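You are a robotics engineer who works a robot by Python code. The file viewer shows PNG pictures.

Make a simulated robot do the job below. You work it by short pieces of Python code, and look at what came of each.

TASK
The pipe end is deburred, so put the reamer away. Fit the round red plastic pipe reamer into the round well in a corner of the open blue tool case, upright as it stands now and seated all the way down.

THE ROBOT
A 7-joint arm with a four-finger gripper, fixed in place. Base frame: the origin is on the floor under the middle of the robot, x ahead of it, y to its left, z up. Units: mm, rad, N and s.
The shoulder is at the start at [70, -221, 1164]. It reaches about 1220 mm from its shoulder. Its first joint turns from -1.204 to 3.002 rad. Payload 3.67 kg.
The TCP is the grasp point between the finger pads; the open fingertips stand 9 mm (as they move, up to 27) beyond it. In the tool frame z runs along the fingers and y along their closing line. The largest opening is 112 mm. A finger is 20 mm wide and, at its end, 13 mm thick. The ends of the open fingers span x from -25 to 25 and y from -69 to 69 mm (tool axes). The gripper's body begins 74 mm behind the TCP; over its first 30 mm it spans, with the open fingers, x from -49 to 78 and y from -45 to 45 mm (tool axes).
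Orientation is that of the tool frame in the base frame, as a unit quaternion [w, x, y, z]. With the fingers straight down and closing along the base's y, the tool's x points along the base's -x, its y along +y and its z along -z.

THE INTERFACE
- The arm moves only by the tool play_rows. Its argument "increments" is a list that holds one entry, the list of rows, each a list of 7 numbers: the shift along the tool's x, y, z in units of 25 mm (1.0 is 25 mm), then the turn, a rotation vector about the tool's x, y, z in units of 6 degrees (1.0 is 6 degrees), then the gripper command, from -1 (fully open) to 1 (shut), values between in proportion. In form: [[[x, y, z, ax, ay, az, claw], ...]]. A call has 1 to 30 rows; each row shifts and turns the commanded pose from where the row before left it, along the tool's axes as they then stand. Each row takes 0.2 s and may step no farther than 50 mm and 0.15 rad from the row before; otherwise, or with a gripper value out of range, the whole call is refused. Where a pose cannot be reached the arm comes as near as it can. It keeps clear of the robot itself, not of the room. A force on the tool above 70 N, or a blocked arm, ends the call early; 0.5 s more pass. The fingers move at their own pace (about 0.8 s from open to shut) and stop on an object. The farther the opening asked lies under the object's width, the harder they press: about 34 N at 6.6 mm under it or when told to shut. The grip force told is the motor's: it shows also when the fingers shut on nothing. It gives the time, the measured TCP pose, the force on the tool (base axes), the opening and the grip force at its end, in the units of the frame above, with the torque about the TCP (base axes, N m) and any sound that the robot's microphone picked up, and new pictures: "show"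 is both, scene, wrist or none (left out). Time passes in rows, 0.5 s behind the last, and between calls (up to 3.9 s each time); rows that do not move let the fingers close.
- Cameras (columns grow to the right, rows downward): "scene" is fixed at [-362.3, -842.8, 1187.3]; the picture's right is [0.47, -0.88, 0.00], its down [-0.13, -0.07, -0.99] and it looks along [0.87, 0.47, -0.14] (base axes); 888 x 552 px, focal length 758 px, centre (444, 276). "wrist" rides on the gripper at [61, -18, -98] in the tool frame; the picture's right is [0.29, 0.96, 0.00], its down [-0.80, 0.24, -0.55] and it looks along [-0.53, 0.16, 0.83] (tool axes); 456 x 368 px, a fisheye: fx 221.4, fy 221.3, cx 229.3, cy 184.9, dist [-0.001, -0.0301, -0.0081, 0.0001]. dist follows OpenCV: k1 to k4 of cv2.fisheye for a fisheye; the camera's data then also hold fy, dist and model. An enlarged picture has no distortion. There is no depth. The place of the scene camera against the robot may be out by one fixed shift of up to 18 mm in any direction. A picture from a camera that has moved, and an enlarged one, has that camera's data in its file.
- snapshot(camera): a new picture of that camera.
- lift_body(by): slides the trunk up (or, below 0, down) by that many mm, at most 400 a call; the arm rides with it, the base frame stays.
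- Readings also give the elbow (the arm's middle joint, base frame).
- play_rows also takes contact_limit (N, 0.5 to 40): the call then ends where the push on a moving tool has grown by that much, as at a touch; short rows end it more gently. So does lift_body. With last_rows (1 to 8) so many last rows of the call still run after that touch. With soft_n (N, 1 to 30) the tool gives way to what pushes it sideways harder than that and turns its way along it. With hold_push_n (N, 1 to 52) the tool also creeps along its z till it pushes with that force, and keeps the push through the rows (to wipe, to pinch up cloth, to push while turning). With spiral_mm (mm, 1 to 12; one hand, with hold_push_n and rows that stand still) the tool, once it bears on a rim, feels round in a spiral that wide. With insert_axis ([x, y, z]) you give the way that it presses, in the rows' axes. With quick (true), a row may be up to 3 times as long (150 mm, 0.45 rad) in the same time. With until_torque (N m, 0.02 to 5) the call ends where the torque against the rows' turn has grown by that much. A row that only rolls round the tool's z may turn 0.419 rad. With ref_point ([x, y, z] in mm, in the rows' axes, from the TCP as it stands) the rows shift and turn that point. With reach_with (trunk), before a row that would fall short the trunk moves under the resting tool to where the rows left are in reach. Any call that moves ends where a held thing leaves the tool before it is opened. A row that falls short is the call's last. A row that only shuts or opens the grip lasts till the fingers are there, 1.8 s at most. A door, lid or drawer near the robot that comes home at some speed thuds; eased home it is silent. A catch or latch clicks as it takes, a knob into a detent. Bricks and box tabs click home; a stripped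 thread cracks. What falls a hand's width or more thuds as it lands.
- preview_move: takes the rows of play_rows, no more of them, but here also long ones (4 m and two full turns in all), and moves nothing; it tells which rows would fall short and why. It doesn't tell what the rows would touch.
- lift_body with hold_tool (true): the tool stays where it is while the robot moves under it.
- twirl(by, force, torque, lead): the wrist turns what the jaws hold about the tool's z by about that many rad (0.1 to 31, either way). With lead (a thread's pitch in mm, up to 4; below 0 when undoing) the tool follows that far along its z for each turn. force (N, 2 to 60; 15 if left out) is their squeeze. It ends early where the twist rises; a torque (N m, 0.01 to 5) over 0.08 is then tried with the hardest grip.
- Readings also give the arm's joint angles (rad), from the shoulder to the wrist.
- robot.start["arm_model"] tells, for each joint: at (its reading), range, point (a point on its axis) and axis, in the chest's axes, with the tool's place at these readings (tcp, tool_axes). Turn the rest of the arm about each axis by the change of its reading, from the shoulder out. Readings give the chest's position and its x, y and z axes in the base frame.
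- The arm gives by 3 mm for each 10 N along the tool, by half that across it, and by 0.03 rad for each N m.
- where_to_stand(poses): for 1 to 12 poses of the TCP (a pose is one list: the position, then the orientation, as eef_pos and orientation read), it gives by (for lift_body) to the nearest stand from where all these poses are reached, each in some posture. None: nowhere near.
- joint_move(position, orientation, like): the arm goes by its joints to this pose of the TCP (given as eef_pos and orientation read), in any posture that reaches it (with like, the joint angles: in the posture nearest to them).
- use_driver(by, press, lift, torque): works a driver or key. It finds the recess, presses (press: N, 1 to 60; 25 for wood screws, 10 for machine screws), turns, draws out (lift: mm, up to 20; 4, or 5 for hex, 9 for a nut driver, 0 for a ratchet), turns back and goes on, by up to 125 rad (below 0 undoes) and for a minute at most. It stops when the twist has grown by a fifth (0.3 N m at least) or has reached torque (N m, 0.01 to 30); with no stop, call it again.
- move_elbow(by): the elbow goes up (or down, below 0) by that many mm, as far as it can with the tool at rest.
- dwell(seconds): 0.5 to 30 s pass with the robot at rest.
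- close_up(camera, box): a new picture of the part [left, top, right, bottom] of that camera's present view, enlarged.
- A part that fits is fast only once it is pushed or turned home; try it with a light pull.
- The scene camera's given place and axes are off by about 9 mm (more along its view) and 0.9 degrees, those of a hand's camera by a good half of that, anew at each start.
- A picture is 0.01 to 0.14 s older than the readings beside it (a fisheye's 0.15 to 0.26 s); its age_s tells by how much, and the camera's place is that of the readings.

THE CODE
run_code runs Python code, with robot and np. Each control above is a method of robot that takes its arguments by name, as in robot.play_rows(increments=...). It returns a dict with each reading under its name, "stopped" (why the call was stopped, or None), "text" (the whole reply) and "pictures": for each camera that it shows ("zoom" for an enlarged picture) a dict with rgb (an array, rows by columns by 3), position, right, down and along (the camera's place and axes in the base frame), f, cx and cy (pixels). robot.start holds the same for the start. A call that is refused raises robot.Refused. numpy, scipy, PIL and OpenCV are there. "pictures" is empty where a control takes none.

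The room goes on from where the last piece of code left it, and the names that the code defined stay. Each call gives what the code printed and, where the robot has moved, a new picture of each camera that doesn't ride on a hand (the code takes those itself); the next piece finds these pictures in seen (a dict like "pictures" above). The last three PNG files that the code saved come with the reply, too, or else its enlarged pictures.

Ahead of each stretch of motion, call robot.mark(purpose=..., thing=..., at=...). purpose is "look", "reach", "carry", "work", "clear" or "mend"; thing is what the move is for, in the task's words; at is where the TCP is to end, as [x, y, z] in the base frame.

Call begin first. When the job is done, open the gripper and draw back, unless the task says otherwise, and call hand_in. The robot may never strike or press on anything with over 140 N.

Request:
begin()

```text
The code runs in /workdir/runs/start0.
clock: 0.0
eef_pos: [428.0, -597.0, 1086.3]
orientation: [-0.001, 0.001, 1.0, 0.001]
force: [0.6, 0.1, 0.0]
moment: [0.0, -0.03, -0.01]
gripper_width: 112.1
gripper_force: 0.1
joint angles: [2.834, 0.106, -0.864, 2.159, 0.255, -0.717, -1.051]
elbow: [248.9, -304.1, 1646.4]
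trunk travel left (down, up): [-612.0, 228.0]
chest position: [-0.5, -0.1, 1164.0]
chest axes: [[1.0, -0.0002, -0.0001], [0.0002, 1.0, 0.0005], [0.0001, -0.0005, 1.0]]
at 0 s; pictures: scene
```

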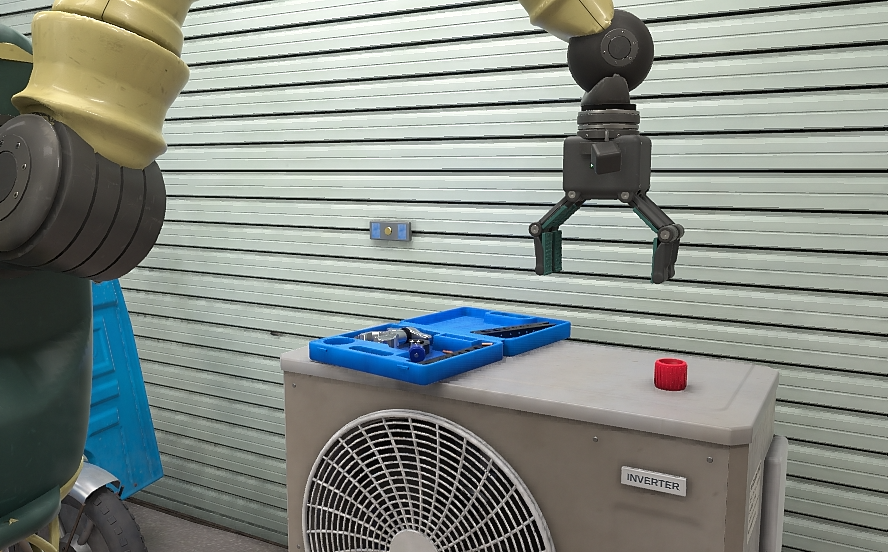

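```python
from PIL import Image
import json
print({k:v for k,v in robot.start.items() if k not in('pictures','text')})
def save(p,name,scale=1):
    im=Image.fromarray(np.asarray(p['rgb']).astype('uint8'))
    if scale!=1: im=im.resize((int(im.width*scale),int(im.height*scale)),Image.LANCZOS)
    im.save(name)
def info(p): return {k:v for k,v in p.items() if k!='rgb'}
z1=robot.close_up(camera='scene',box=[295,285,585,400])['pictures']['zoom'];save(z1,'a.png');print(info(z1),z1['rgb'].shape)
z2=robot.close_up(camera='scene',box=[620,340,720,410])['pictures']['zoom'];save(z2,'b.png');print(info(z2))
w0=robot.snapshot(camera='wrist')['pictures']['wrist'];save(w0,'c.png',2);print(info(w0))
s0=robot.start['pictures']['scene'];print(info(s0))
```

```text
{'stopped': None, 'clock': 0.0, 'eef_pos': [428.0, -597.0, 1086.3], 'orientation': [-0.001, 0.001, 1.0, 0.001], 'force': [0.6, 0.1, 0.0], 'moment': [0.0, -0.03, -0.01], 'gripper_width': 112.1, 'gripper_force': 0.1, 'joint angles': [2.834, 0.106, -0.864, 2.159, 0.255, -0.717, -1.051], 'elbow': [248.9, -304.1, 1646.4], 'trunk travel left (down, up)': [-612.0, 228.0], 'chest position': [-0.5, -0.1, 1164.0], 'chest axes': [[1.0, -0.0002, -0.0001], [0.0002, 1.0, 0.0005], [0.0001, -0.0005, 1.0]], 'arm_model': {'at': [2.83354, 0.10629, -0.86446, 2.1595, 0.25464, -0.71646, -1.05034], 'range': [[-1.15192, 2.96706], [-0.40143, 2.56563], [-2.56563, 2.56563], [0.03491, 2.51327], [-2.86234, 2.86234], [-2.00713, 2.00713], [-3.00197, 3.00197]], 'point': [[69.9, -135.6, 0.2], [69.9, -221.0, 0.2], [116.9, -237.4, 148.0], [248.3, -303.6, 483.0], [319.7, -409.8, 390.5], [426.4, -596.0, 144.5], [426.4, -596.0, 89.5]], 'axis': [[0.0, -1.0, 0.0005], [0.953, -0.0001, -0.3031], [0.3013, -0.1057, 0.9476], [0.7458, 0.6454, -0.1652], [0.3268, -0.5705,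 -0.7535], [-0.868, -0.4966, -0.0005], [0.0009, -0.0006, -1.0]], 'slides': [False, False, False, False, False, False, False], 'tcp': [426.6, -596.1, -77.0], 'tool_axes': [[-1.0, 0.0008, -0.0009], [0.0008, 1.0, -0.0006], [0.0009, -0.0006, -1.0]]}}
{'position': array([-362.3, -842.8, 1187.3]), 'right': array([ 0.475, -0.88 ,  0.   ]), 'down': array([-0.1275, -0.0688, -0.9894]), 'along': array([ 0.8707,  0.47  , -0.1449]), 'f': 2322.0, 'cx': 456.2, 'cy': 72.4, 'age_s': 0.122} (552, 888, 3)
{'position': array([-362.3, -842.8, 1187.3]), 'right': array([ 0.475, -0.88 ,  0.   ]), 'down': array([-0.1275, -0.0688, -0.9894]), 'along': array([ 0.8707,  0.47  , -0.1449]), 'f': 5979.8, 'cx': -1338.2, 'cy': -504.7, 'age_s': 0.122}
{'position': array([ 367.8, -615.7, 1185.1]), 'right': array([-2.887e-01,  9.574e-01, -7.000e-04]), 'down': array([0.797 , 0.2407, 0.554 ]), 'along': array([ 0.5305,  0.1595, -0.8325]), 'f': 221.4, 'cx': 229.3, 'cy': 184.9, 'fy': 221.3, 'dist': array([-0.001 , -0.0301, -0.0081,  0.0001]), 'model': 'fisheye', 'age_s': 0.247}
{'position': array([-362.3, -842.8, 1187.3]), 'right': array([ 0.475, -0.88 ,  0.   ]), 'down': array([-0.1275, -0.0688, -0.9894]), 'along': array([ 0.8707,  0.47  , -0.1449]), 'f': 758.3, 'cx': 444.0, 'cy': 276.0, 'age_s': 0.122}
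at 0 s; pictures: a.png, b.png, c.png
```

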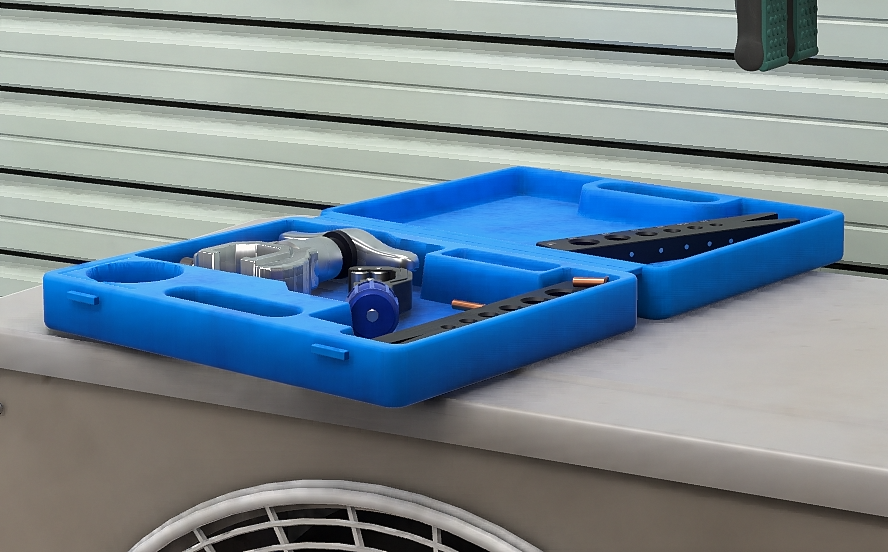

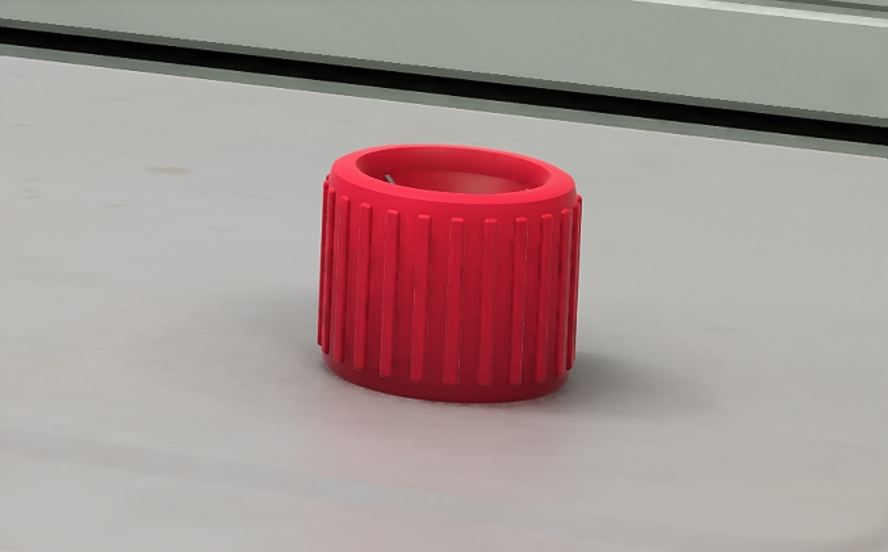

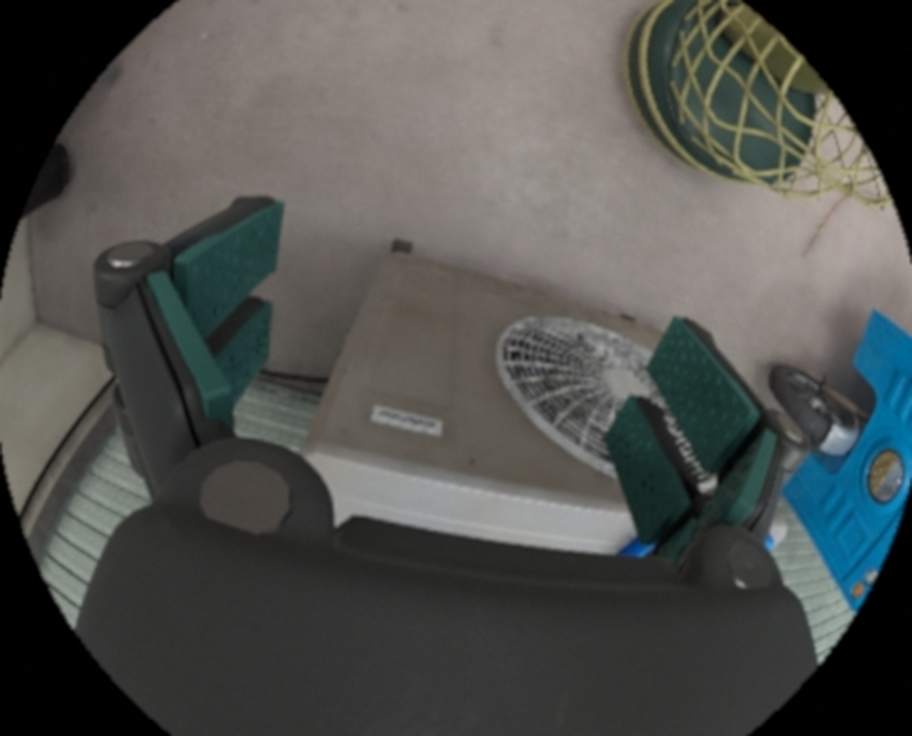

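```python
import cv2
from scipy.spatial.transform import Rotation as Rot
def ray(p,u,v):
    if p.get('model')=='fisheye':
        K=np.array([[p['f'],0,p['cx']],[0,p['fy'],p['cy']],[0,0,1]])
        x,y=cv2.fisheye.undistortPoints(np.array([[[u,v]]],float),K,np.array(p['dist'],float))[0,0]
    else: x,y=(u-p['cx'])/p['f'],(v-p['cy'])/p['f']
    d=x*np.array(p['right'])+y*np.array(p['down'])+np.array(p['along'])
    return np.array(p['position'],float),d/np.linalg.norm(d)
def proj(p,P):
    P=np.atleast_2d(P)-np.array(p['position'])
    c=np.stack([P@np.array(p['right']),P@np.array(p['down']),P@np.array(p['along'])],1)
    if p.get('model')=='fisheye':
        r=np.hypot(c[:,0],c[:,1]);th=np.arctan2(r,c[:,2]);k=p['dist']
        td=th*(1+k[0]*th**2+k[1]*th**4+k[2]*th**6+k[3]*th**8)
        return np.stack([p['cx']+p['f']*td*c[:,0]/r,p['cy']+p['fy']*td*c[:,1]/r],1)
    return np.stack([p['cx']+p['f']*c[:,0]/c[:,2],p['cy']+p['f']*c[:,1]/c[:,2]],1)
def tri(*rs):
    A=np.zeros((3,3));b=np.zeros(3)
    for o,d in rs:
        M=np.eye(3)-np.outer(d,d);A+=M;b+=M@o
    P=np.linalg.solve(A,b)
    return P,[float(np.linalg.norm(np.cross(P-o,d))) for o,d in rs]
def onz(p,u,v,z):
    o,d=ray(p,u,v);return o+d*(z-o[2])/d[2]
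print(tri(ray(s0,653,481),ray(w0,203.3,210)))
print(tri(ray(s0,596,438),ray(w0,236,230.3)))
z3=robot.close_up(camera='scene',box=[580,350,800,510])['pictures']['zoom'];save(z3,'a.png')
z4=robot.close_up(camera='wrist',box=[140,180,260,280])['pictures']['zoom'];save(z4,'b.png');print(info(z4),z4['rgb'].shape)
z5=robot.close_up(camera='scene',box=[300,315,400,375])['pictures']['zoom'];save(z5,'c.png')
```

```text
(array([ 793.75228039, -580.35393477,  691.28245773]), [12.637450491019884, 12.637450491019836])
(array([ 787.06196509, -485.72135788,  750.69194433]), [14.97069078990203, 14.970690789902216])
{'position': array([ 367.8, -615.7, 1185.1]), 'right': array([-2.887e-01,  9.574e-01, -7.000e-04]), 'down': array([0.797 , 0.2407, 0.554 ]), 'along': array([ 0.5305,  0.1595, -0.8325]), 'f': 748.7, 'cx': 344.3, 'cy': 53.3, 'age_s': 0.247} (456, 456, 3)
at 0 s; pictures: a.png, b.png, c.png
```

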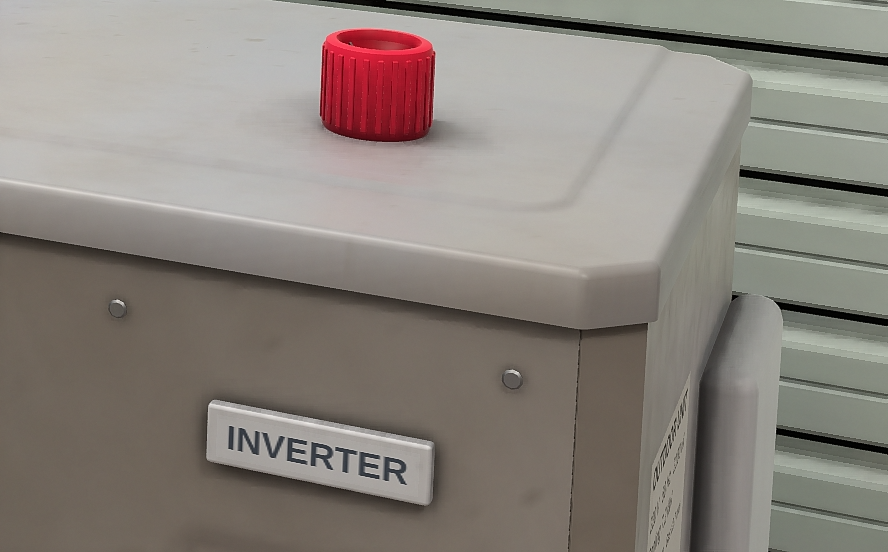

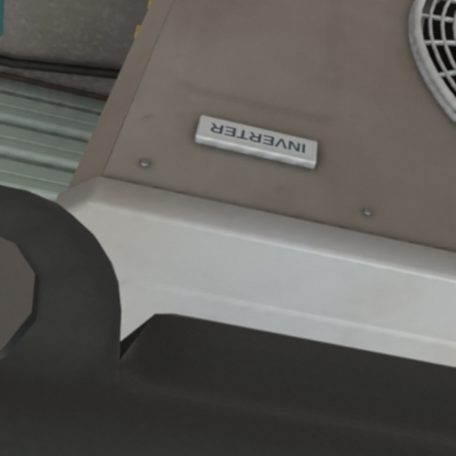

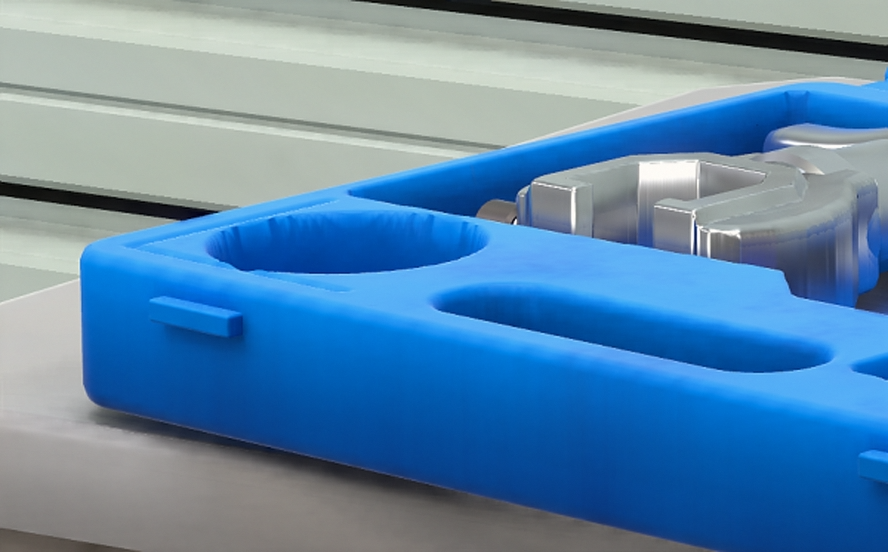

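```python
for a,b in [((117,308),(367,211)),((512,379),(144,163)),((582,329),(101,178)),((211,401),(316,167)),((433,441),(195,142))]:
    print(tri(ray(z3,*a),ray(z4,*b)))
z6=robot.close_up(camera='scene',box=[500,120,720,300])['pictures']['zoom']
T=np.array(robot.start['eef_pos'])
pts=[T+np.array([x,y,-9]) for x in(-25,25) for y in(-69,-56,56,69)]+[T,T+[0,0,74],T+[-61,-18,98]]
im=np.ascontiguousarray(z6['rgb']).astype('uint8').copy()
for u,v in proj(z6,pts): cv2.circle(im,(int(u),int(v)),3,(255,0,0),-1)
Image.fromarray(im).save('a.png');print(proj(z6,pts),info(z6))
for z in (780,800,820):
    print(z,onz(z2,449,372,z),onz(z5,347,242,z+38))
```

```text
(array([ 793.86249364, -483.06099788,  745.6987515 ]), [14.395400170063319, 14.395400170063153])
(array([ 808.58921393, -663.24427522,  734.776997  ]), [11.450440562242742, 11.450440562242656])
(array([ 808.13990557, -690.96676686,  762.27473388]), [12.172465017705472, 12.172465017705749])
(array([ 795.80546176, -527.93227915,  706.3648379 ]), [15.09625333308889, 15.096253333088706])
(array([ 804.49367847, -629.64839235,  701.23649309]), [12.906200501145571, 12.906200501145594])
[[566.67542386 475.64849769]
 [527.18845667 472.97430755]
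 [211.24460789 451.57752821]
 [177.16756115 449.26971607]
 [600.95124185 457.46952368]
 [563.31653282 455.07445863]
 [261.03326752 435.83721452]
 [228.30591975 433.75445292]
 [387.02215577 427.9698437 ]
 [393.02538772 216.46208652]
 [392.0230357  147.38073361]] {'position': array([-362.3, -842.8, 1187.3]), 'right': array([ 0.475, -0.88 ,  0.   ]), 'down': array([-0.1275, -0.0688, -0.9894]), 'along': array([ 0.8707,  0.47  , -0.1449]), 'f': 2325.5, 'cx': -65.1, 'cy': 478.4, 'age_s': 0.122}
780 [1033.92721183 -566.20841166  780.        ] [913.00828874  98.15392573 818.        ]
800 [ 965.36707376 -579.79012481  800.        ] [843.94203969  47.19514286 838.        ]
820 [ 896.80693569 -593.37183796  820.        ] [774.87579064  -3.76364001 858.        ]
at 0 s; pictures: a.png
```

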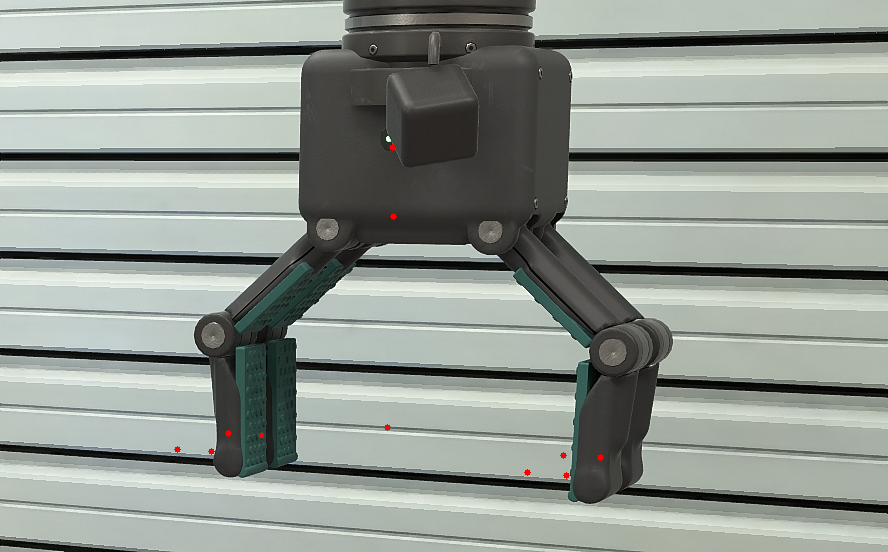

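```python
from scipy.optimize import least_squares
def Rq(q): return Rot.from_quat([q[1],q[2],q[3],q[0]])
def corr(p,e):
    R=np.stack([p['right'],p['down'],p['along']],1).astype(float)
    q=dict(p);R2=R@Rot.from_rotvec(e[3:6]).as_matrix()
    q['position']=np.array(p['position'])+R@e[:3];q['right'],q['down'],q['along']=R2.T
    return q
z7=robot.close_up(camera='scene',box=[520,205,695,295])['pictures']['zoom'];save(z7,'a.png');print(info(z7))
z8=robot.close_up(camera='wrist',box=[230,140,350,285])['pictures']['zoom'];save(z8,'b.png',2);print(info(z8))
z9=robot.close_up(camera='scene',box=[270,330,590,552])['pictures']['zoom'];save(z9,'c.png');print(info(z9))
```

```text
{'position': array([-362.3, -842.8, 1187.3]), 'right': array([ 0.475, -0.88 ,  0.   ]), 'down': array([-0.1275, -0.0688, -0.9894]), 'along': array([ 0.8707,  0.47  , -0.1449]), 'f': 3847.8, 'cx': -385.6, 'cy': 407.9, 'age_s': 0.122}
{'position': array([ 367.8, -615.7, 1185.1]), 'right': array([-2.887e-01,  9.574e-01, -7.000e-04]), 'down': array([0.797 , 0.2407, 0.554 ]), 'along': array([ 0.5305,  0.1595, -0.8325]), 'f': 580.5, 'cx': 33.0, 'cy': 133.7, 'age_s': 0.247}
{'position': array([-362.3, -842.8, 1187.3]), 'right': array([ 0.475, -0.88 ,  0.   ]), 'down': array([-0.1275, -0.0688, -0.9894]), 'along': array([ 0.8707,  0.47  , -0.1449]), 'f': 1885.5, 'cx': 478.8, 'cy': -134.3, 'age_s': 0.122}
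at 0 s; pictures: a.png, b.png, c.png
```

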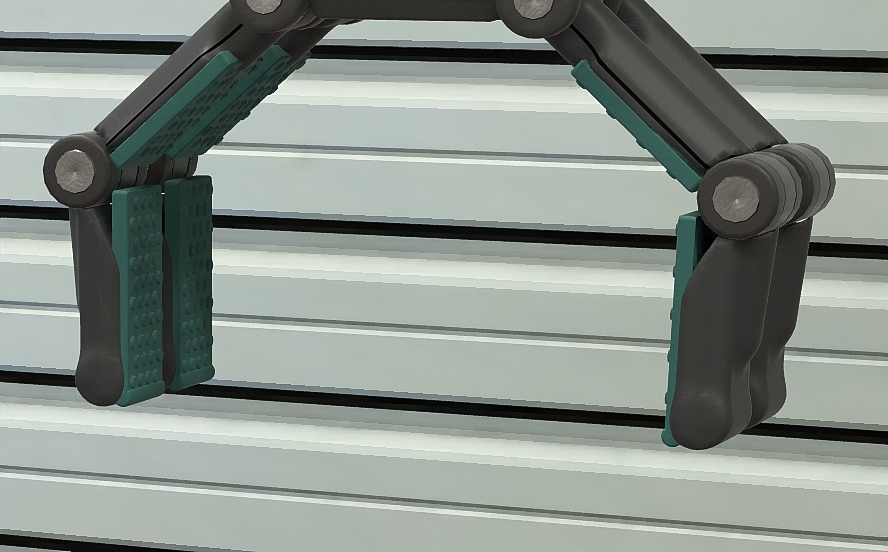

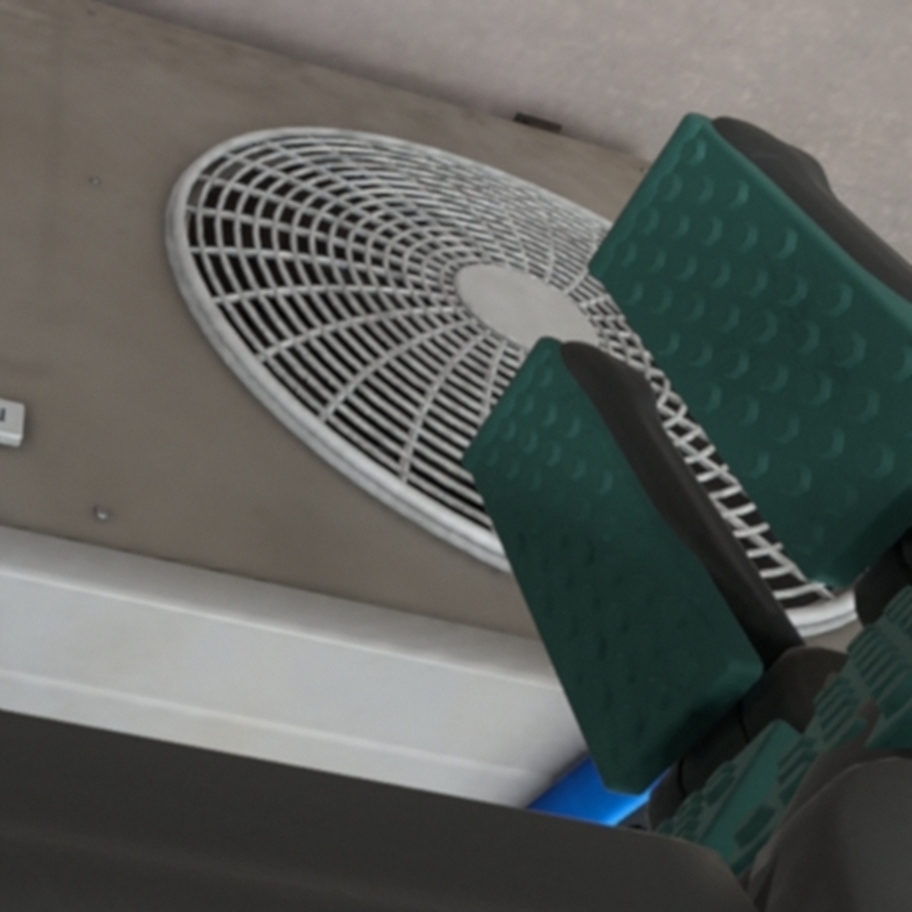

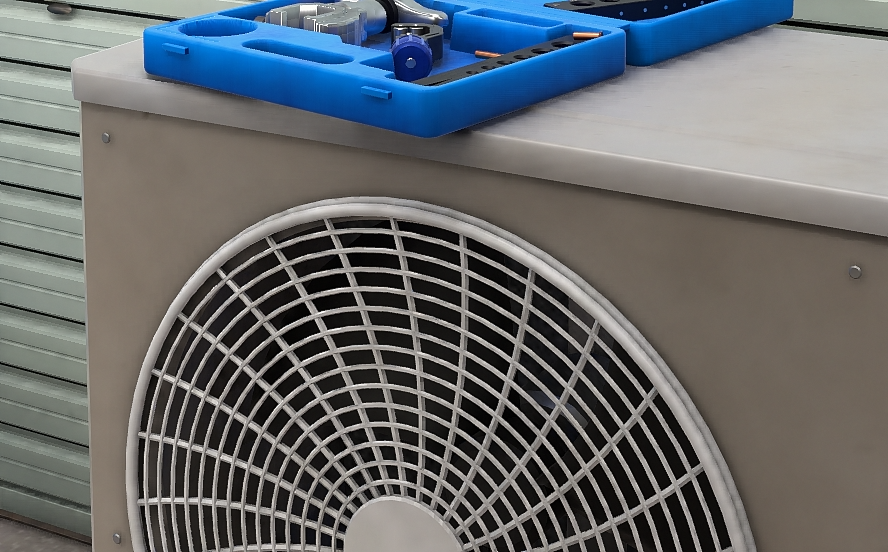

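```python
R0=Rq(robot.start['orientation']);T0=np.array(robot.start['eef_pos'])
def tp(x,y,z): return T0+R0.apply([x,y,z])
known=[('s',z7,(131,405),tp(25,56,9),4),('s',z7,(165,392),tp(5,56,9),4),('s',z7,(183,389),tp(-5,56,9),4),('s',z7,(214,377),tp(-25,56,9),4),('s',z7,(662,445),tp(25,-56,9),4),
('w',z8,(690/2,113/2),tp(25,56,9),4),('w',z8,(588/2,268/2),tp(5,56,9),4),('w',z8,(542/2,338/2),tp(-5,56,9),4),('w',z8,(462/2,462/2),tp(-25,56,9),4),
('w',w0,(284/2,202/2),tp(25,-56,9),2),('w',w0,(276/2,270/2),tp(5,-56,9),2),('w',w0,(272/2,303/2),tp(-5,-56,9),2),('w',w0,(268/2,355/2),tp(-25,-56,9),2)]
tracks={}
for n,(a,b) in zip(['scr1','scr2','corner','lab1','lab2'],[((117,308),(367,211)),((512,379),(144,163)),((582,329),(101,178)),((211,401),(316,167)),((433,441),(195,142))]):
    tracks[n]=[('s',z3,a,2),('w',z4,b,1.5)]
tracks['hub']=[('s',z9,(403,556),4),('w',z8,(528/2,310/2),3)]
def bundle():
    names=list(tracks)
    P0=[tri(*[ray(p,*uv) for c,p,uv,s in tracks[n]])[0] for n in names]
    def res(x):
        E={'s':x[:6],'w':x[6:12]};r=[x[:6]/np.array([9,9,12,.01,.01,.01]),x[6:12]/np.array([3,3,4,.006,.006,.006])]
        for c,p,uv,P,s in known: r.append((proj(corr(p,E[c]),P)[0]-uv)/s)
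        for i,n in enumerate(names):
            for c,p,uv,s in tracks[n]: r.append((proj(corr(p,E[c]),x[12+3*i:15+3*i])[0]-uv)/s)
        return np.concatenate(r)
    o=least_squares(res,np.concatenate([np.zeros(12)]+P0),x_scale='jac')
    return o.x[:6],o.x[6:12],dict(zip(names,o.x[12:].reshape(-1,3))),o
np.set_printoptions(precision=3,suppress=True,linewidth=150)
es,ew,PP,o=bundle();print(es,ew,PP,o.fun)
# top height from the front corner
c=PP['corner'];oo,d=ray(corr(z3,es),585,270);t=np.dot(c[:2]-oo[:2],d[:2])/np.dot(d[:2],d[:2]);print('top',oo+t*d);ZT=(oo+t*d)[2]
for z in (ZT,ZT+4):
    r=onz(corr(z2,es),449,368,z);dist=np.dot(r-z2['position'],z2['along']);print('reamer',r,'dia',258*dist/z2['f']*0.96,'h',200*dist/z2['f'])
    w=onz(corr(z5,es),347,242,z+36);dist=np.dot(w-z2['position'],z2['along']);print('well',w,283*dist/z5['f'],165*dist/z5['f'])
```

```text
[ 2.512 -8.529  7.801  0.001 -0.017  0.005] [-0.882  1.864  2.111 -0.003 -0.008  0.001] {'scr1': array([ 786.217, -477.219,  757.127]), 'scr2': array([ 787.263, -654.668,  755.925]), 'corner': array([ 784.859, -681.665,  783.839]), 'lab1': array([ 785.722, -522.249,  720.471]), 'lab2': array([ 787.057, -622.167,  720.913]), 'hub': array([ 756.699, -149.195,  489.369])} [ 0.279 -0.948  0.65   0.142 -1.717  0.502 -0.294  0.621  0.528 -0.495 -1.395  0.155  0.033  0.119  0.211  0.454 -0.084 -0.208  0.324  0.052  0.014
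 -0.576  0.159 -0.174 -0.085  0.043 -0.049 -0.09  -0.204 -0.279  0.313 -0.26  -0.01   0.161  0.209 -0.133  0.23   1.112 -0.035 -0.002 -0.046 -0.
  0.608 -0.22   0.824 -0.184 -0.586  0.266 -0.769  0.21  -0.687  0.036 -0.951  0.047  0.088 -0.023  0.124 -0.021  0.397  0.202  0.603  0.161]
top [ 784.927 -682.149  810.392]
reamer [ 958.103 -555.751  810.392] dia 55.46898334248248 h 44.79084572228883
well [846.819  78.323 846.392] 64.51648669897179 37.61561945346412
reamer [ 944.451 -558.718  814.392] dia 54.89487051990221 h 44.327253326794434
well [833.034  67.765 850.392] 63.779144582510504 37.185720339626265
at 0 s; pictures: none, as the robot has not moved
```

```python
def ortho(p,x0,x1,y0,y1,z,s=3):
    xs=np.arange(x1,x0,-1/s);ys=np.arange(y1,y0,-1/s)
    X,Y=np.meshgrid(xs,ys,indexing='ij')
    uv=proj(p,np.stack([X.ravel(),Y.ravel(),np.full(X.size,z)],1)).astype('float32')
    return cv2.remap(np.ascontiguousarray(p['rgb']).astype('uint8'),uv[:,0].reshape(X.shape),uv[:,1].reshape(X.shape),cv2.INTER_CUBIC)
Image.fromarray(ortho(corr(z1,es),700,1200,-350,180,848,1.6)).save('a.png')
def Rdown(yaw): return Rot.from_euler('z',yaw,degrees=True)*Rot.from_matrix([[-1,0,0],[0,1,0],[0,0,-1]])
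def rows_from(P,R,poses,grips):
    rows=[]
    for (p,r),g in zip(poses,grips):
        rows.append([float(a) for a in list(R.inv().apply(np.array(p)-P)/25)+list((R.inv()*r).as_rotvec()/np.radians(6))+[g]]);P=np.array(p,float);R=r
    return rows
def bez(ctrl,Ra,Rb,n):
    from math import comb
    ctrl=np.array(ctrl,float);m=len(ctrl)-1
    tt=np.linspace(0,1,400);C=sum(comb(m,i)*((1-tt)**(m-i)*tt**i)[:,None]*ctrl[i] for i in range(m+1))
    L=np.r_[0,np.cumsum(np.linalg.norm(np.diff(C,axis=0),axis=1))];L/=L[-1]
    out=[];dv=(Ra.inv()*Rb).as_rotvec()
    for k in range(1,n+1):
        s=k/n;s=s*s*(3-2*s)
        out.append((np.array([np.interp(s,L,C[:,j]) for j in range(3)]),Ra*Rot.from_rotvec(dv*s)))
    return out
Rg=Rdown(-70)
A1=np.array([945,-557,945.])
rows=rows_from(T0,R0,bez([T0,[900,-560,1070],A1],R0,Rg,20),[-1]*20)
print(robot.preview_move(increments=[rows])['text'])
def q4(R): q=R.as_quat();return [float(q[3]),float(q[0]),float(q[1]),float(q[2])]
print(robot.where_to_stand(poses=[[950,-557,865]+q4(Rg),[840,73,865]+q4(Rg),[840,73,865]+q4(Rdown(-100))])['text'])
```

```text
every row is in reach
by: 0.0
at 0 s; pictures: scene, a.png
```

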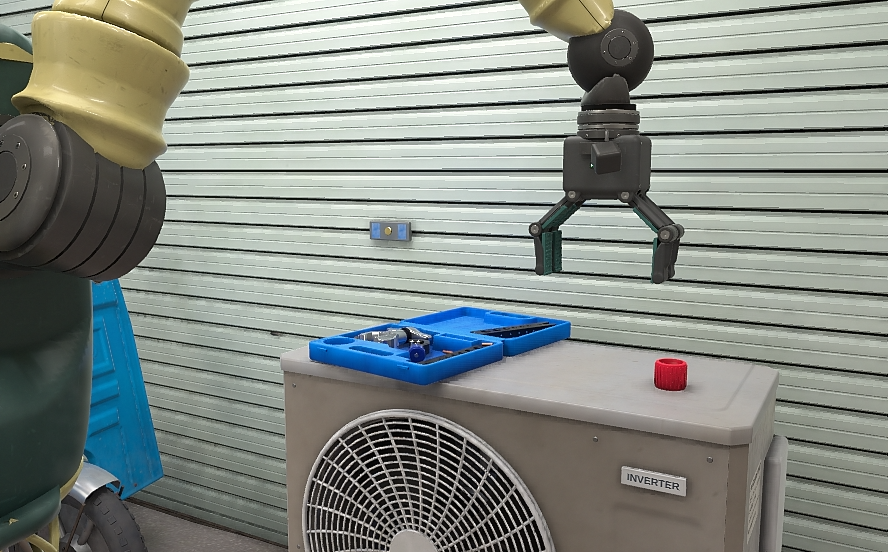

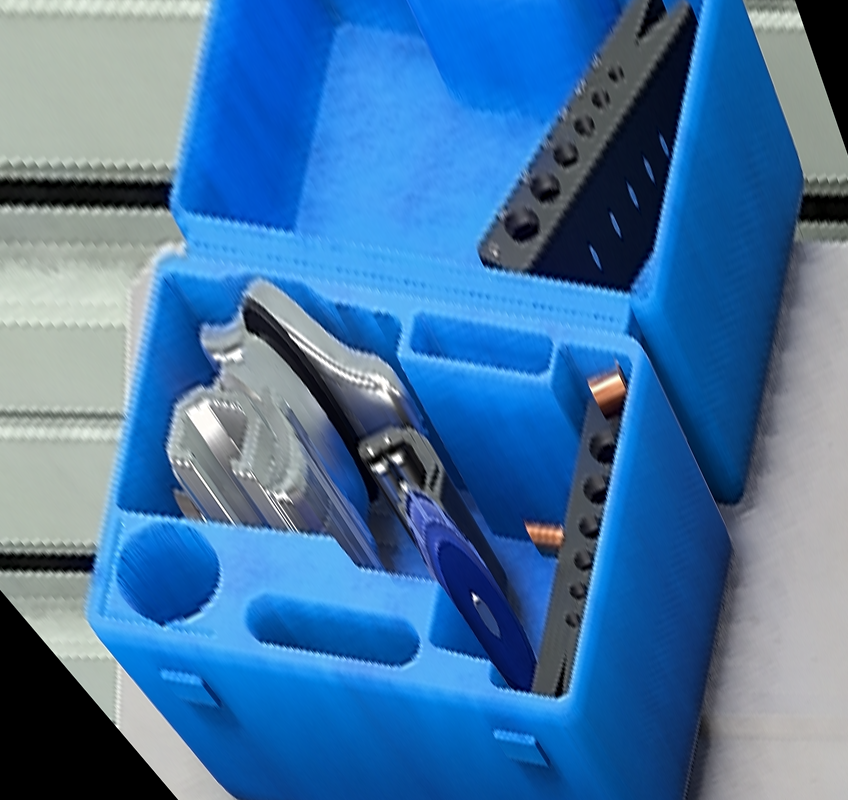

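```python
def g(w): return float(1-2*w/112)
robot.mark(purpose='reach',thing='red pipe reamer',at=A1.tolist())
rows=rows_from(T0,R0,bez([T0,[900,-560,1070],A1],R0,Rg,20),[-1]*8+[g(82)]*12)
print(max(np.linalg.norm(r[:3]) for r in rows)*25,max(np.linalg.norm(r[3:6]) for r in rows)*np.radians(6))
r1=robot.play_rows(increments=[rows],show='both');print(r1['text'])
w1=robot.snapshot(camera='wrist')['pictures']['wrist'];save(w1,'a.png',2)
s1=robot.close_up(camera='scene',box=[590,280,750,400])['pictures']['zoom'];save(s1,'b.png')
```

```text
41.633516133027825 0.09117506712288102
clock: 4.5
eef_pos: [943.2, -556.4, 946.3]
orientation: [0.0, 0.572, 0.82, -0.002]
force: [0.1, 0.3, -0.1]
moment: [-0.01, 0.0, -0.03]
gripper_width: 81.8
gripper_force: 0.1
joint angles: [1.899, 0.082, -0.764, 0.881, 0.74, -1.225, 0.548]
elbow: [567.0, -291.7, 1306.3]
joints allow a turn about the tool's z of: [2.443, -4.014]
trunk travel left (down, up): [-612.0, 228.0]
chest position: [-0.4, -0.2, 1164.3]
chest axes: [[1.0, 0.0, -0.0002], [0.0, 1.0, 0.0005], [0.0002, -0.0005, 1.0]]
at 4 s; pictures: scene, a.png, b.png
```

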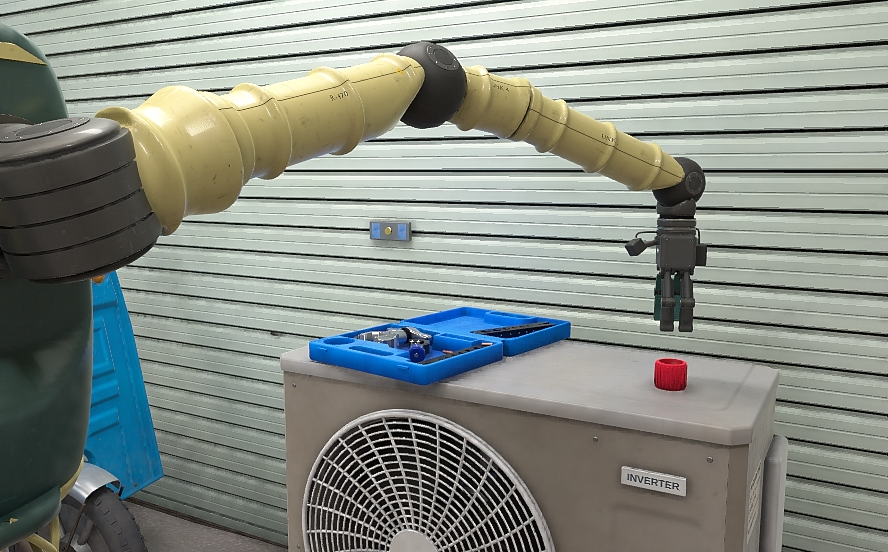

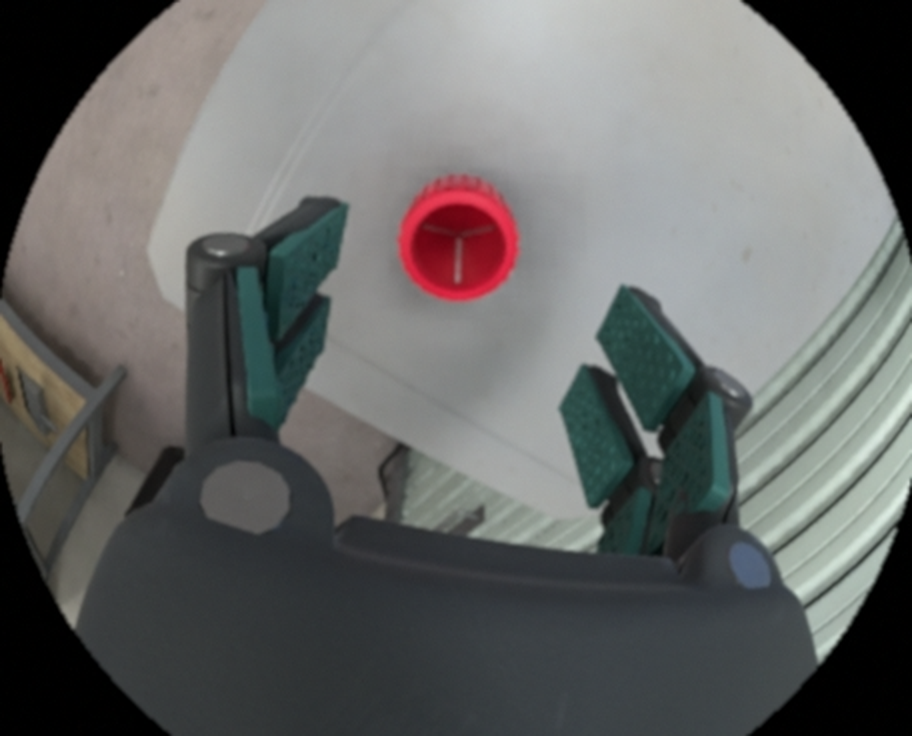

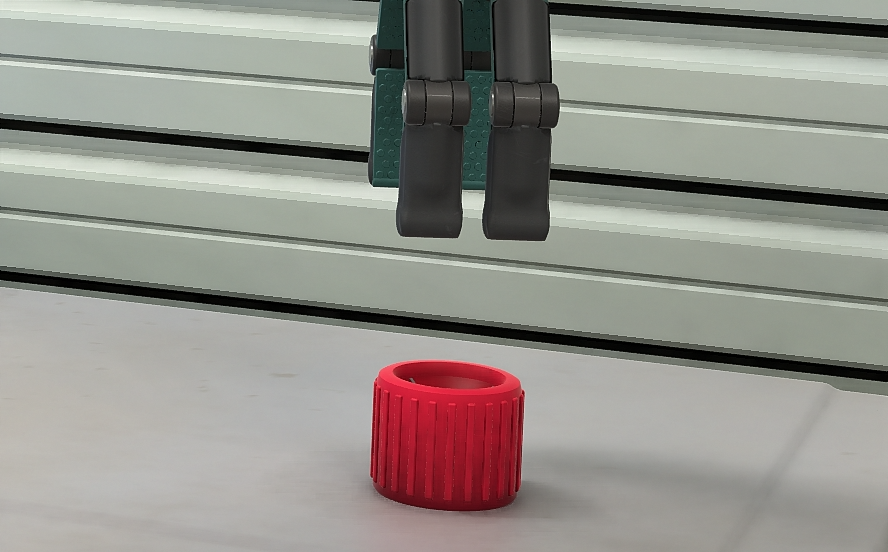

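```python
wz1=robot.close_up(camera='wrist',box=[185,75,275,165])['pictures']['zoom'];save(wz1,'a.png',2);print(info(wz1))
wz2=robot.close_up(camera='wrist',box=[130,60,350,260])['pictures']['zoom'];save(wz2,'b.png',2);print(info(wz2))
print(info(w1))
```

```text
{'position': array([ 907.9, -505.8, 1046.8]), 'right': array([ 0.799,  0.602, -0.002]), 'down': array([ 0.501, -0.663,  0.555]), 'along': array([ 0.333, -0.445, -0.832]), 'f': 985.8, 'cx': 224.1, 'cy': 544.9, 'age_s': 0.241}
{'position': array([ 907.9, -505.8, 1046.8]), 'right': array([ 0.799,  0.602, -0.002]), 'down': array([ 0.501, -0.663,  0.555]), 'along': array([ 0.333, -0.445, -0.832]), 'f': 360.5, 'cx': 199.9, 'cy': 288.6, 'age_s': 0.241}
{'position': array([ 907.9, -505.8, 1046.8]), 'right': array([ 0.799,  0.602, -0.002]), 'down': array([ 0.501, -0.663,  0.555]), 'along': array([ 0.333, -0.445, -0.832]), 'f': 221.4, 'cx': 229.3, 'cy': 184.9, 'fy': 221.3, 'dist': array([-0.001, -0.03 , -0.008,  0.   ]), 'model': 'fisheye', 'age_s': 0.241}
at 4 s; pictures: a.png, b.png
```

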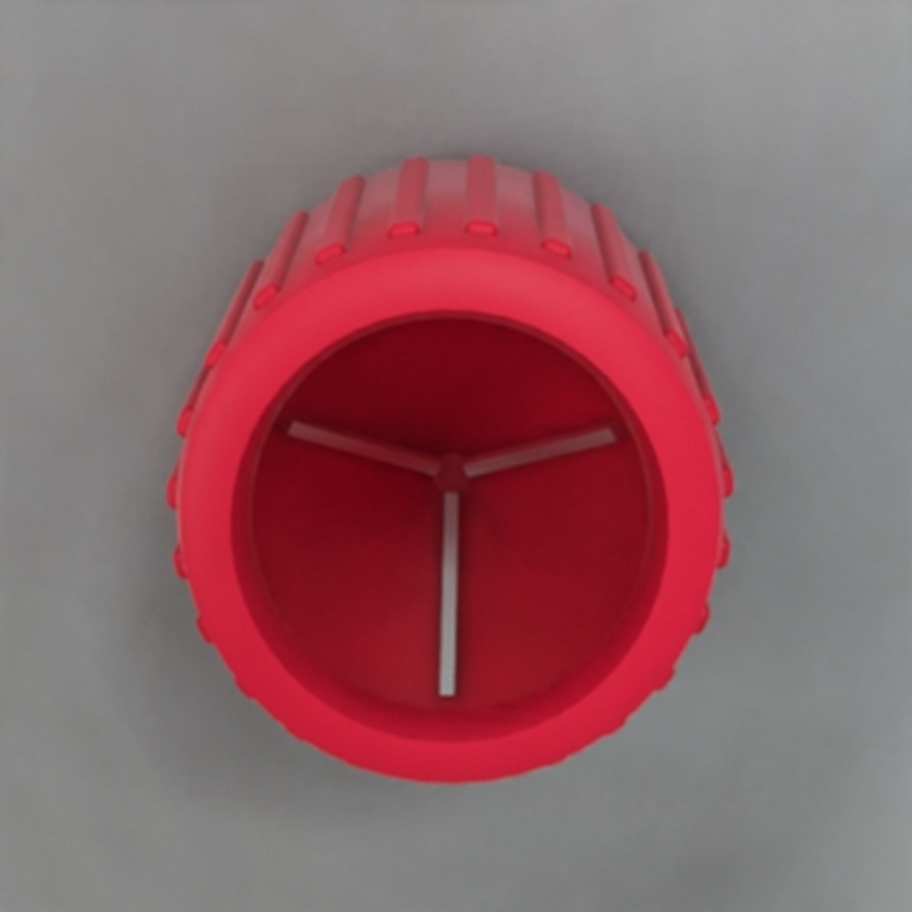

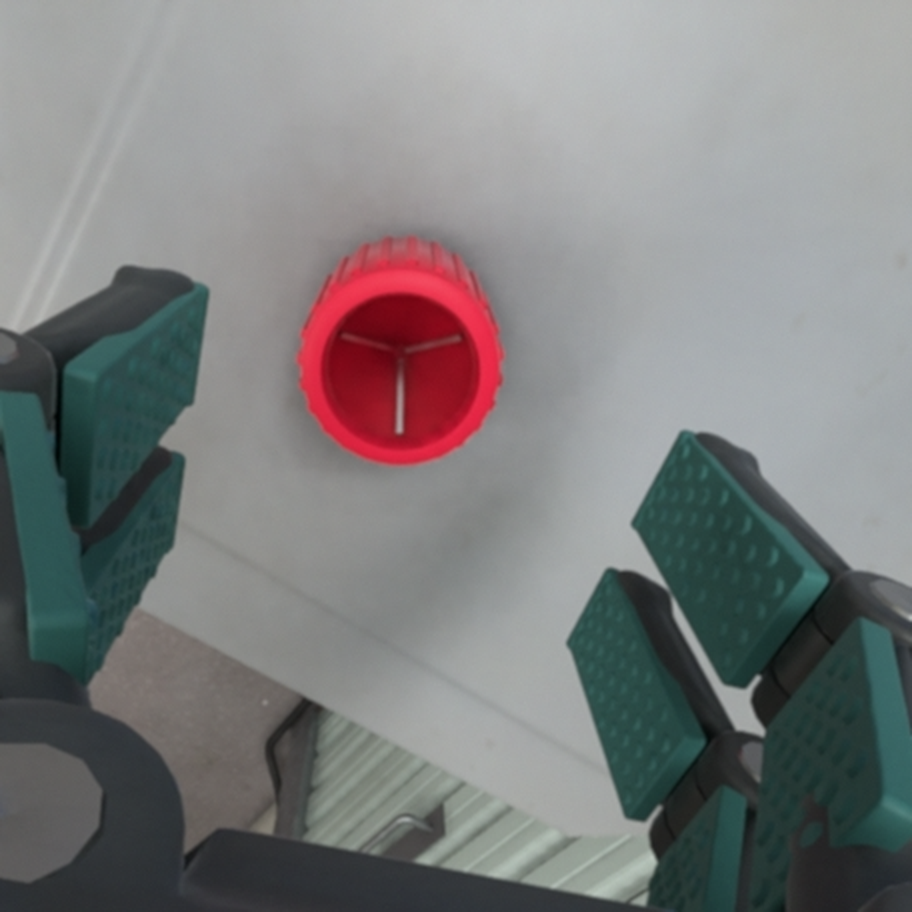

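```python
def circ(P):
    P=np.array(P);A=np.c_[2*P[:,:2],np.ones(len(P))];b=(P[:,:2]**2).sum(1);x=np.linalg.lstsq(A,b,rcond=None)[0]
    r=np.sqrt(x[2]+x[0]**2+x[1]**2);return x[:2],r,np.linalg.norm(P[:,:2]-x[:2],axis=1)-r
inner=np.array([(450,310),(232,524),(667,528),(450,742)])/2
c,r,e=circ([onz(wz1,u,v,855) for u,v in inner]);uvc=proj(wz1,[*c,855])[0];print(c,r,e,uvc)
tracks['rtop']=[('s',z2,(452.5,170.5),2),('w',wz1,tuple(uvc),1.5)]
R1=Rq(r1['orientation']);T1=np.array(r1['eef_pos']);known0=list(known)
for L in (18,19,20,21,22):
    t1=lambda x,y,z=L:T1+R1.apply([x,y,z]);h=40.9
    known=known0+[('w',wz2,(u/2,v/2),t1(x,y),2.5) for (u,v),(x,y) in [((208,286),(25,-h)),((194,402),(5,-h)),((184,457),(-5,-h)),((174,545),(-25,-h)),((682,432),(25,h)),((632,524),(5,h)),((607,570),(-5,h)),((567,642),(-25,h))]]
    known+=[('s',s1,(373,187),t1(25,h),4),('s',s1,(472.5,239.5),t1(0,-h-7),4)]
    es,ew,PP,o=bundle();print(L,o.cost,es,ew,PP['rtop'],PP['corner'])
    if L==20: keep=list(known)
known=keep;es,ew,PP,o=bundle();print(o.fun)
RT=PP['rtop']
def ring(c,r,z,n=60): a=np.linspace(0,2*np.pi,n,endpoint=False);return np.c_[c[0]+r*np.cos(a),c[1]+r*np.sin(a),np.full(n,z)]
cz=corr(z2,es);u=RT[:2]-cz['position'][:2];D=np.linalg.norm(u)
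def zat(p,uv,D): oo,d=ray(p,*uv);return oo[2]+d[2]*D/np.linalg.norm(d[:2])
print('bottom',zat(cz,(447,402),D-25),'ribtop',zat(cz,(455,220),D-27.5),'ribbot',zat(cz,(450,384),D-27.5),'shoulder',zat(cz,(455,204),D-26.5))
print(circ([onz(corr(wz1,ew),u/2,v/2,RT[2]-5) for u,v in [(167,490),(733,485),(482,222),(403,224),(709,617),(197,627)]]))
```

```text
[ 945.503 -556.119] 21.454055005265246 [ 0.051 -0.048 -0.048  0.045] [224.589 269.582]
18 28.40644644546664 [ 4.938 -0.72  11.179  0.01  -0.019 -0.002] [-2.652  1.118  0.704 -0.004 -0.007 -0.001] [ 941.41  -557.384  866.144] [ 776.976 -681.821  792.683]
19 30.836794604237088 [ 4.829 -1.961 10.989  0.008 -0.019 -0.001] [-2.66   0.951  0.963 -0.004 -0.007 -0.   ] [ 941.495 -557.417  865.159] [ 776.735 -681.872  791.95 ]
20 34.650708668668045 [ 4.724 -3.205 10.807  0.007 -0.019 -0.001] [-2.667  0.798  1.211 -0.003 -0.007  0.   ] [ 941.578 -557.447  864.173] [ 776.447 -681.926  791.234]
21 39.82738777465142 [ 4.623 -4.451 10.633  0.006 -0.019  0.   ] [-2.675  0.659  1.448 -0.002 -0.007  0.001] [ 941.659 -557.474  863.184] [ 776.111 -681.984  790.534]
22 46.34459659334994 [ 4.527 -5.699 10.466  0.004 -0.019  0.001] [-2.682  0.534  1.674 -0.001 -0.007  0.001] [ 941.738 -557.498  862.194] [ 775.729 -682.045  789.849]
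[ 0.525 -0.356  0.901  0.708 -1.925 -0.059 -0.889  0.266  0.303 -0.462 -1.16   0.016 -0.136 -0.066  0.138  0.438 -0.11  -0.142  0.386  0.278  0.275
 -0.422  1.518  1.38   1.234  1.317  1.245  1.069  1.038  0.693  1.994  0.79   1.572  1.151  1.736  0.814  1.643  1.96  -0.523 -0.809 -0.999 -0.446
 -0.434 -1.123 -0.977 -0.437 -1.814 -1.719 -2.087 -0.956 -1.644 -1.654 -1.803 -0.833 -0.252  0.135 -0.166 -0.626  0.288  0.015  0.376  0.003  0.497
 -0.175  0.669 -0.145 -0.761  0.338 -0.991  0.264 -0.537  0.024 -0.739  0.034  0.022 -0.006  0.031 -0.005  0.406  0.209  0.618  0.163  0.053 -0.015
  0.012 -0.033]
bottom 819.5560042421691 ribtop 860.1895006408066 ribbot 824.2693749944895 shoulder 863.4207426910095
(array([ 941.698, -557.585]), np.float64(27.068183706782452), array([ 0.014, -0.007, -0.003, -0.   ,  0.01 , -0.014]))
at 4 s; pictures: none, as the robot has not moved
```

```python
def Rc(p): return Rot.from_matrix(np.stack([p['right'],p['down'],p['along']],1))
for p,T,R in((w0,T0,R0),(w1,T1,R1),(r1['pictures']['wrist'],T1,R1)):
    print(R.inv().apply(p['position']-T),(R.inv()*Rc(p)).as_matrix().T.ravel())
MOUNT=np.array([61,-18,-98.]);RM=R0.inv()*Rc(w0)
def toolof(p): R=Rc(p)*RM.inv();return p['position']-R.apply(MOUNT),R
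Ta,Ra=toolof(w0);Tb,Rb=toolof(w1);print(Ta,Tb)
k0=[k if k[0]=='s' else (k[0],k[1],k[2],Ta+Ra.apply(R0.inv().apply(k[3]-T0)),k[4]) for k in known0]
best=None
for L in (18,19,20,21,22):
    t1=lambda x,y,z=L:T1+R1.apply([x,y,z]);tb=lambda x,y,z=L:Tb+Rb.apply([x,y,z]);h=40.9
    known=k0+[('w',wz2,(u/2,v/2),tb(x,y),2.5) for (u,v),(x,y) in [((208,286),(25,-h)),((194,402),(5,-h)),((184,457),(-5,-h)),((174,545),(-25,-h)),((682,432),(25,h)),((632,524),(5,h)),((607,570),(-5,h)),((567,642),(-25,h))]]
    known+=[('s',s1,(373,187),t1(25,h),4),('s',s1,(472.5,239.5),t1(0,-h-7),4)]
    es,ew,PP,o=bundle();print(L,o.cost,es,ew,PP['rtop'],PP['corner'])
    if best is None or o.cost<best[0]: best=(o.cost,list(known))
known=best[1];es,ew,PP,o=bundle();print(o.fun)
RT=PP['rtop'];cz=corr(z2,es);D=np.linalg.norm(RT[:2]-cz['position'][:2])
print(RT,'bottom',zat(cz,(447,402),D-25),'ribtop',zat(cz,(455,220),D-27.5),'ribbot',zat(cz,(450,384),D-27.5),'shoulder',zat(cz,(455,204),D-26.5))
print(circ([onz(corr(wz1,ew),u/2,v/2,RT[2]-4) for u,v in [(167,490),(733,485),(482,222),(403,224),(709,617),(197,627)]]))
```

```text
[ 60.36  -18.623 -98.717] [ 0.291  0.957  0.003 -0.795  0.243 -0.555 -0.532  0.159  0.832]
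[  59.448  -15.983 -100.584] [ 0.289  0.957 -0.002 -0.797  0.239 -0.554 -0.53   0.162  0.832]
[  59.448  -15.983 -100.584] [ 0.289  0.957 -0.002 -0.797  0.239 -0.554 -0.53   0.162  0.832]
[ 428.64  -597.626 1087.014] [ 945.886 -556.851  948.821]
18 13.598664407548945 [ 3.55  -0.439 10.827  0.01  -0.018 -0.004] [-1.282  2.993  1.047 -0.004 -0.011 -0.   ] [ 943.096 -558.387  866.304] [ 780.33  -682.414  791.971]
19 11.180487448109147 [ 3.423 -1.662 10.618  0.009 -0.018 -0.003] [-1.303  2.788  1.335 -0.004 -0.011  0.   ] [ 943.184 -558.425  865.318] [ 780.206 -682.443  791.182]
20 10.206233461591786 [ 3.3   -2.886 10.416  0.007 -0.018 -0.002] [-1.324  2.598  1.612 -0.003 -0.011  0.001] [ 943.269 -558.46   864.33 ] [ 780.031 -682.476  790.408]
21 10.659171217144081 [ 3.181 -4.113 10.222  0.006 -0.018 -0.001] [-1.346  2.421  1.877 -0.002 -0.01   0.001] [ 943.353 -558.491  863.34 ] [ 779.807 -682.512  789.651]
22 12.52089583097759 [ 3.066 -5.342 10.036  0.004 -0.017 -0.   ] [-1.368  2.259  2.132 -0.001 -0.01   0.002] [ 943.433 -558.52   862.348] [ 779.534 -682.551  788.909]
[ 0.367 -0.321  0.868  0.721 -1.762 -0.216 -0.441  0.866  0.403 -0.492 -1.756  0.112 -0.088 -0.126  0.148  0.402 -0.119 -0.167  0.342  0.274  0.273
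 -0.307  0.052 -0.124 -0.166  0.086 -0.119 -0.052 -0.252 -0.249  0.298 -0.158  0.004  0.224  0.235 -0.089  0.275  1.123  0.407 -0.032 -0.148  0.479
  0.385 -0.154 -0.209  0.577  0.193 -0.54  -0.376  0.347 -0.055 -0.315 -0.415  0.542 -0.989  0.372 -0.89  -0.378  0.195  0.009  0.255  0.001  0.476
 -0.17   0.643 -0.141 -0.768  0.344 -1.002  0.27  -0.6    0.029 -0.828  0.041 -0.005  0.001 -0.007  0.001  0.412  0.211  0.627  0.163  0.572 -0.165
  0.131 -0.362]
[ 943.269 -558.46   864.33 ] bottom 819.5446522261532 ribtop 860.2322557970788 ribbot 824.2626584984118 shoulder 863.4688554190855
(array([ 943.211, -558.442]), np.float64(27.000033959870525), array([ 0.009, -0.002,  0.001, -0.003,  0.004, -0.008]))
at 4 s; pictures: none, as the robot has not moved
```

```python
G=A1+np.array([-3.2,-0.7,-67])
robot.mark(purpose='reach',thing='red pipe reamer',at=G.tolist())
rows=rows_from(A1,Rg,bez([A1,G+[0,0,35],G],Rg,Rg,7),[g(70)]*7)
r2=robot.play_rows(increments=[rows]);print(r2['text'])
w2=robot.close_up(camera='wrist',box=[130,70,350,290])['pictures']['zoom'];save(w2,'a.png',2)
s2=robot.close_up(camera='scene',box=[610,320,730,400])['pictures']['zoom'];save(s2,'b.png');print(toolof(w2)[0],s2['f'])
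```

```text
clock: 7.0
eef_pos: [940.3, -555.8, 881.0]
orientation: [0.001, 0.572, 0.82, -0.001]
force: [0.4, 0.3, -0.3]
moment: [0.0, 0.0, 0.02]
gripper_width: 70.2
gripper_force: 0.1
joint angles: [1.831, 0.086, -0.745, 0.89, 0.771, -1.155, 0.534]
elbow: [574.2, -291.1, 1270.3]
joints allow a turn about the tool's z of: [2.618, -4.014]
trunk travel left (down, up): [-612.0, 228.0]
chest position: [-0.3, -0.1, 1164.1]
chest axes: [[1.0, 0.0, -0.0002], [0.0, 1.0, 0.0004], [0.0002, -0.0004, 1.0]]
[ 941.516 -556.189  882.079] 5232.3
at 7 s; pictures: scene, a.png, b.png
```

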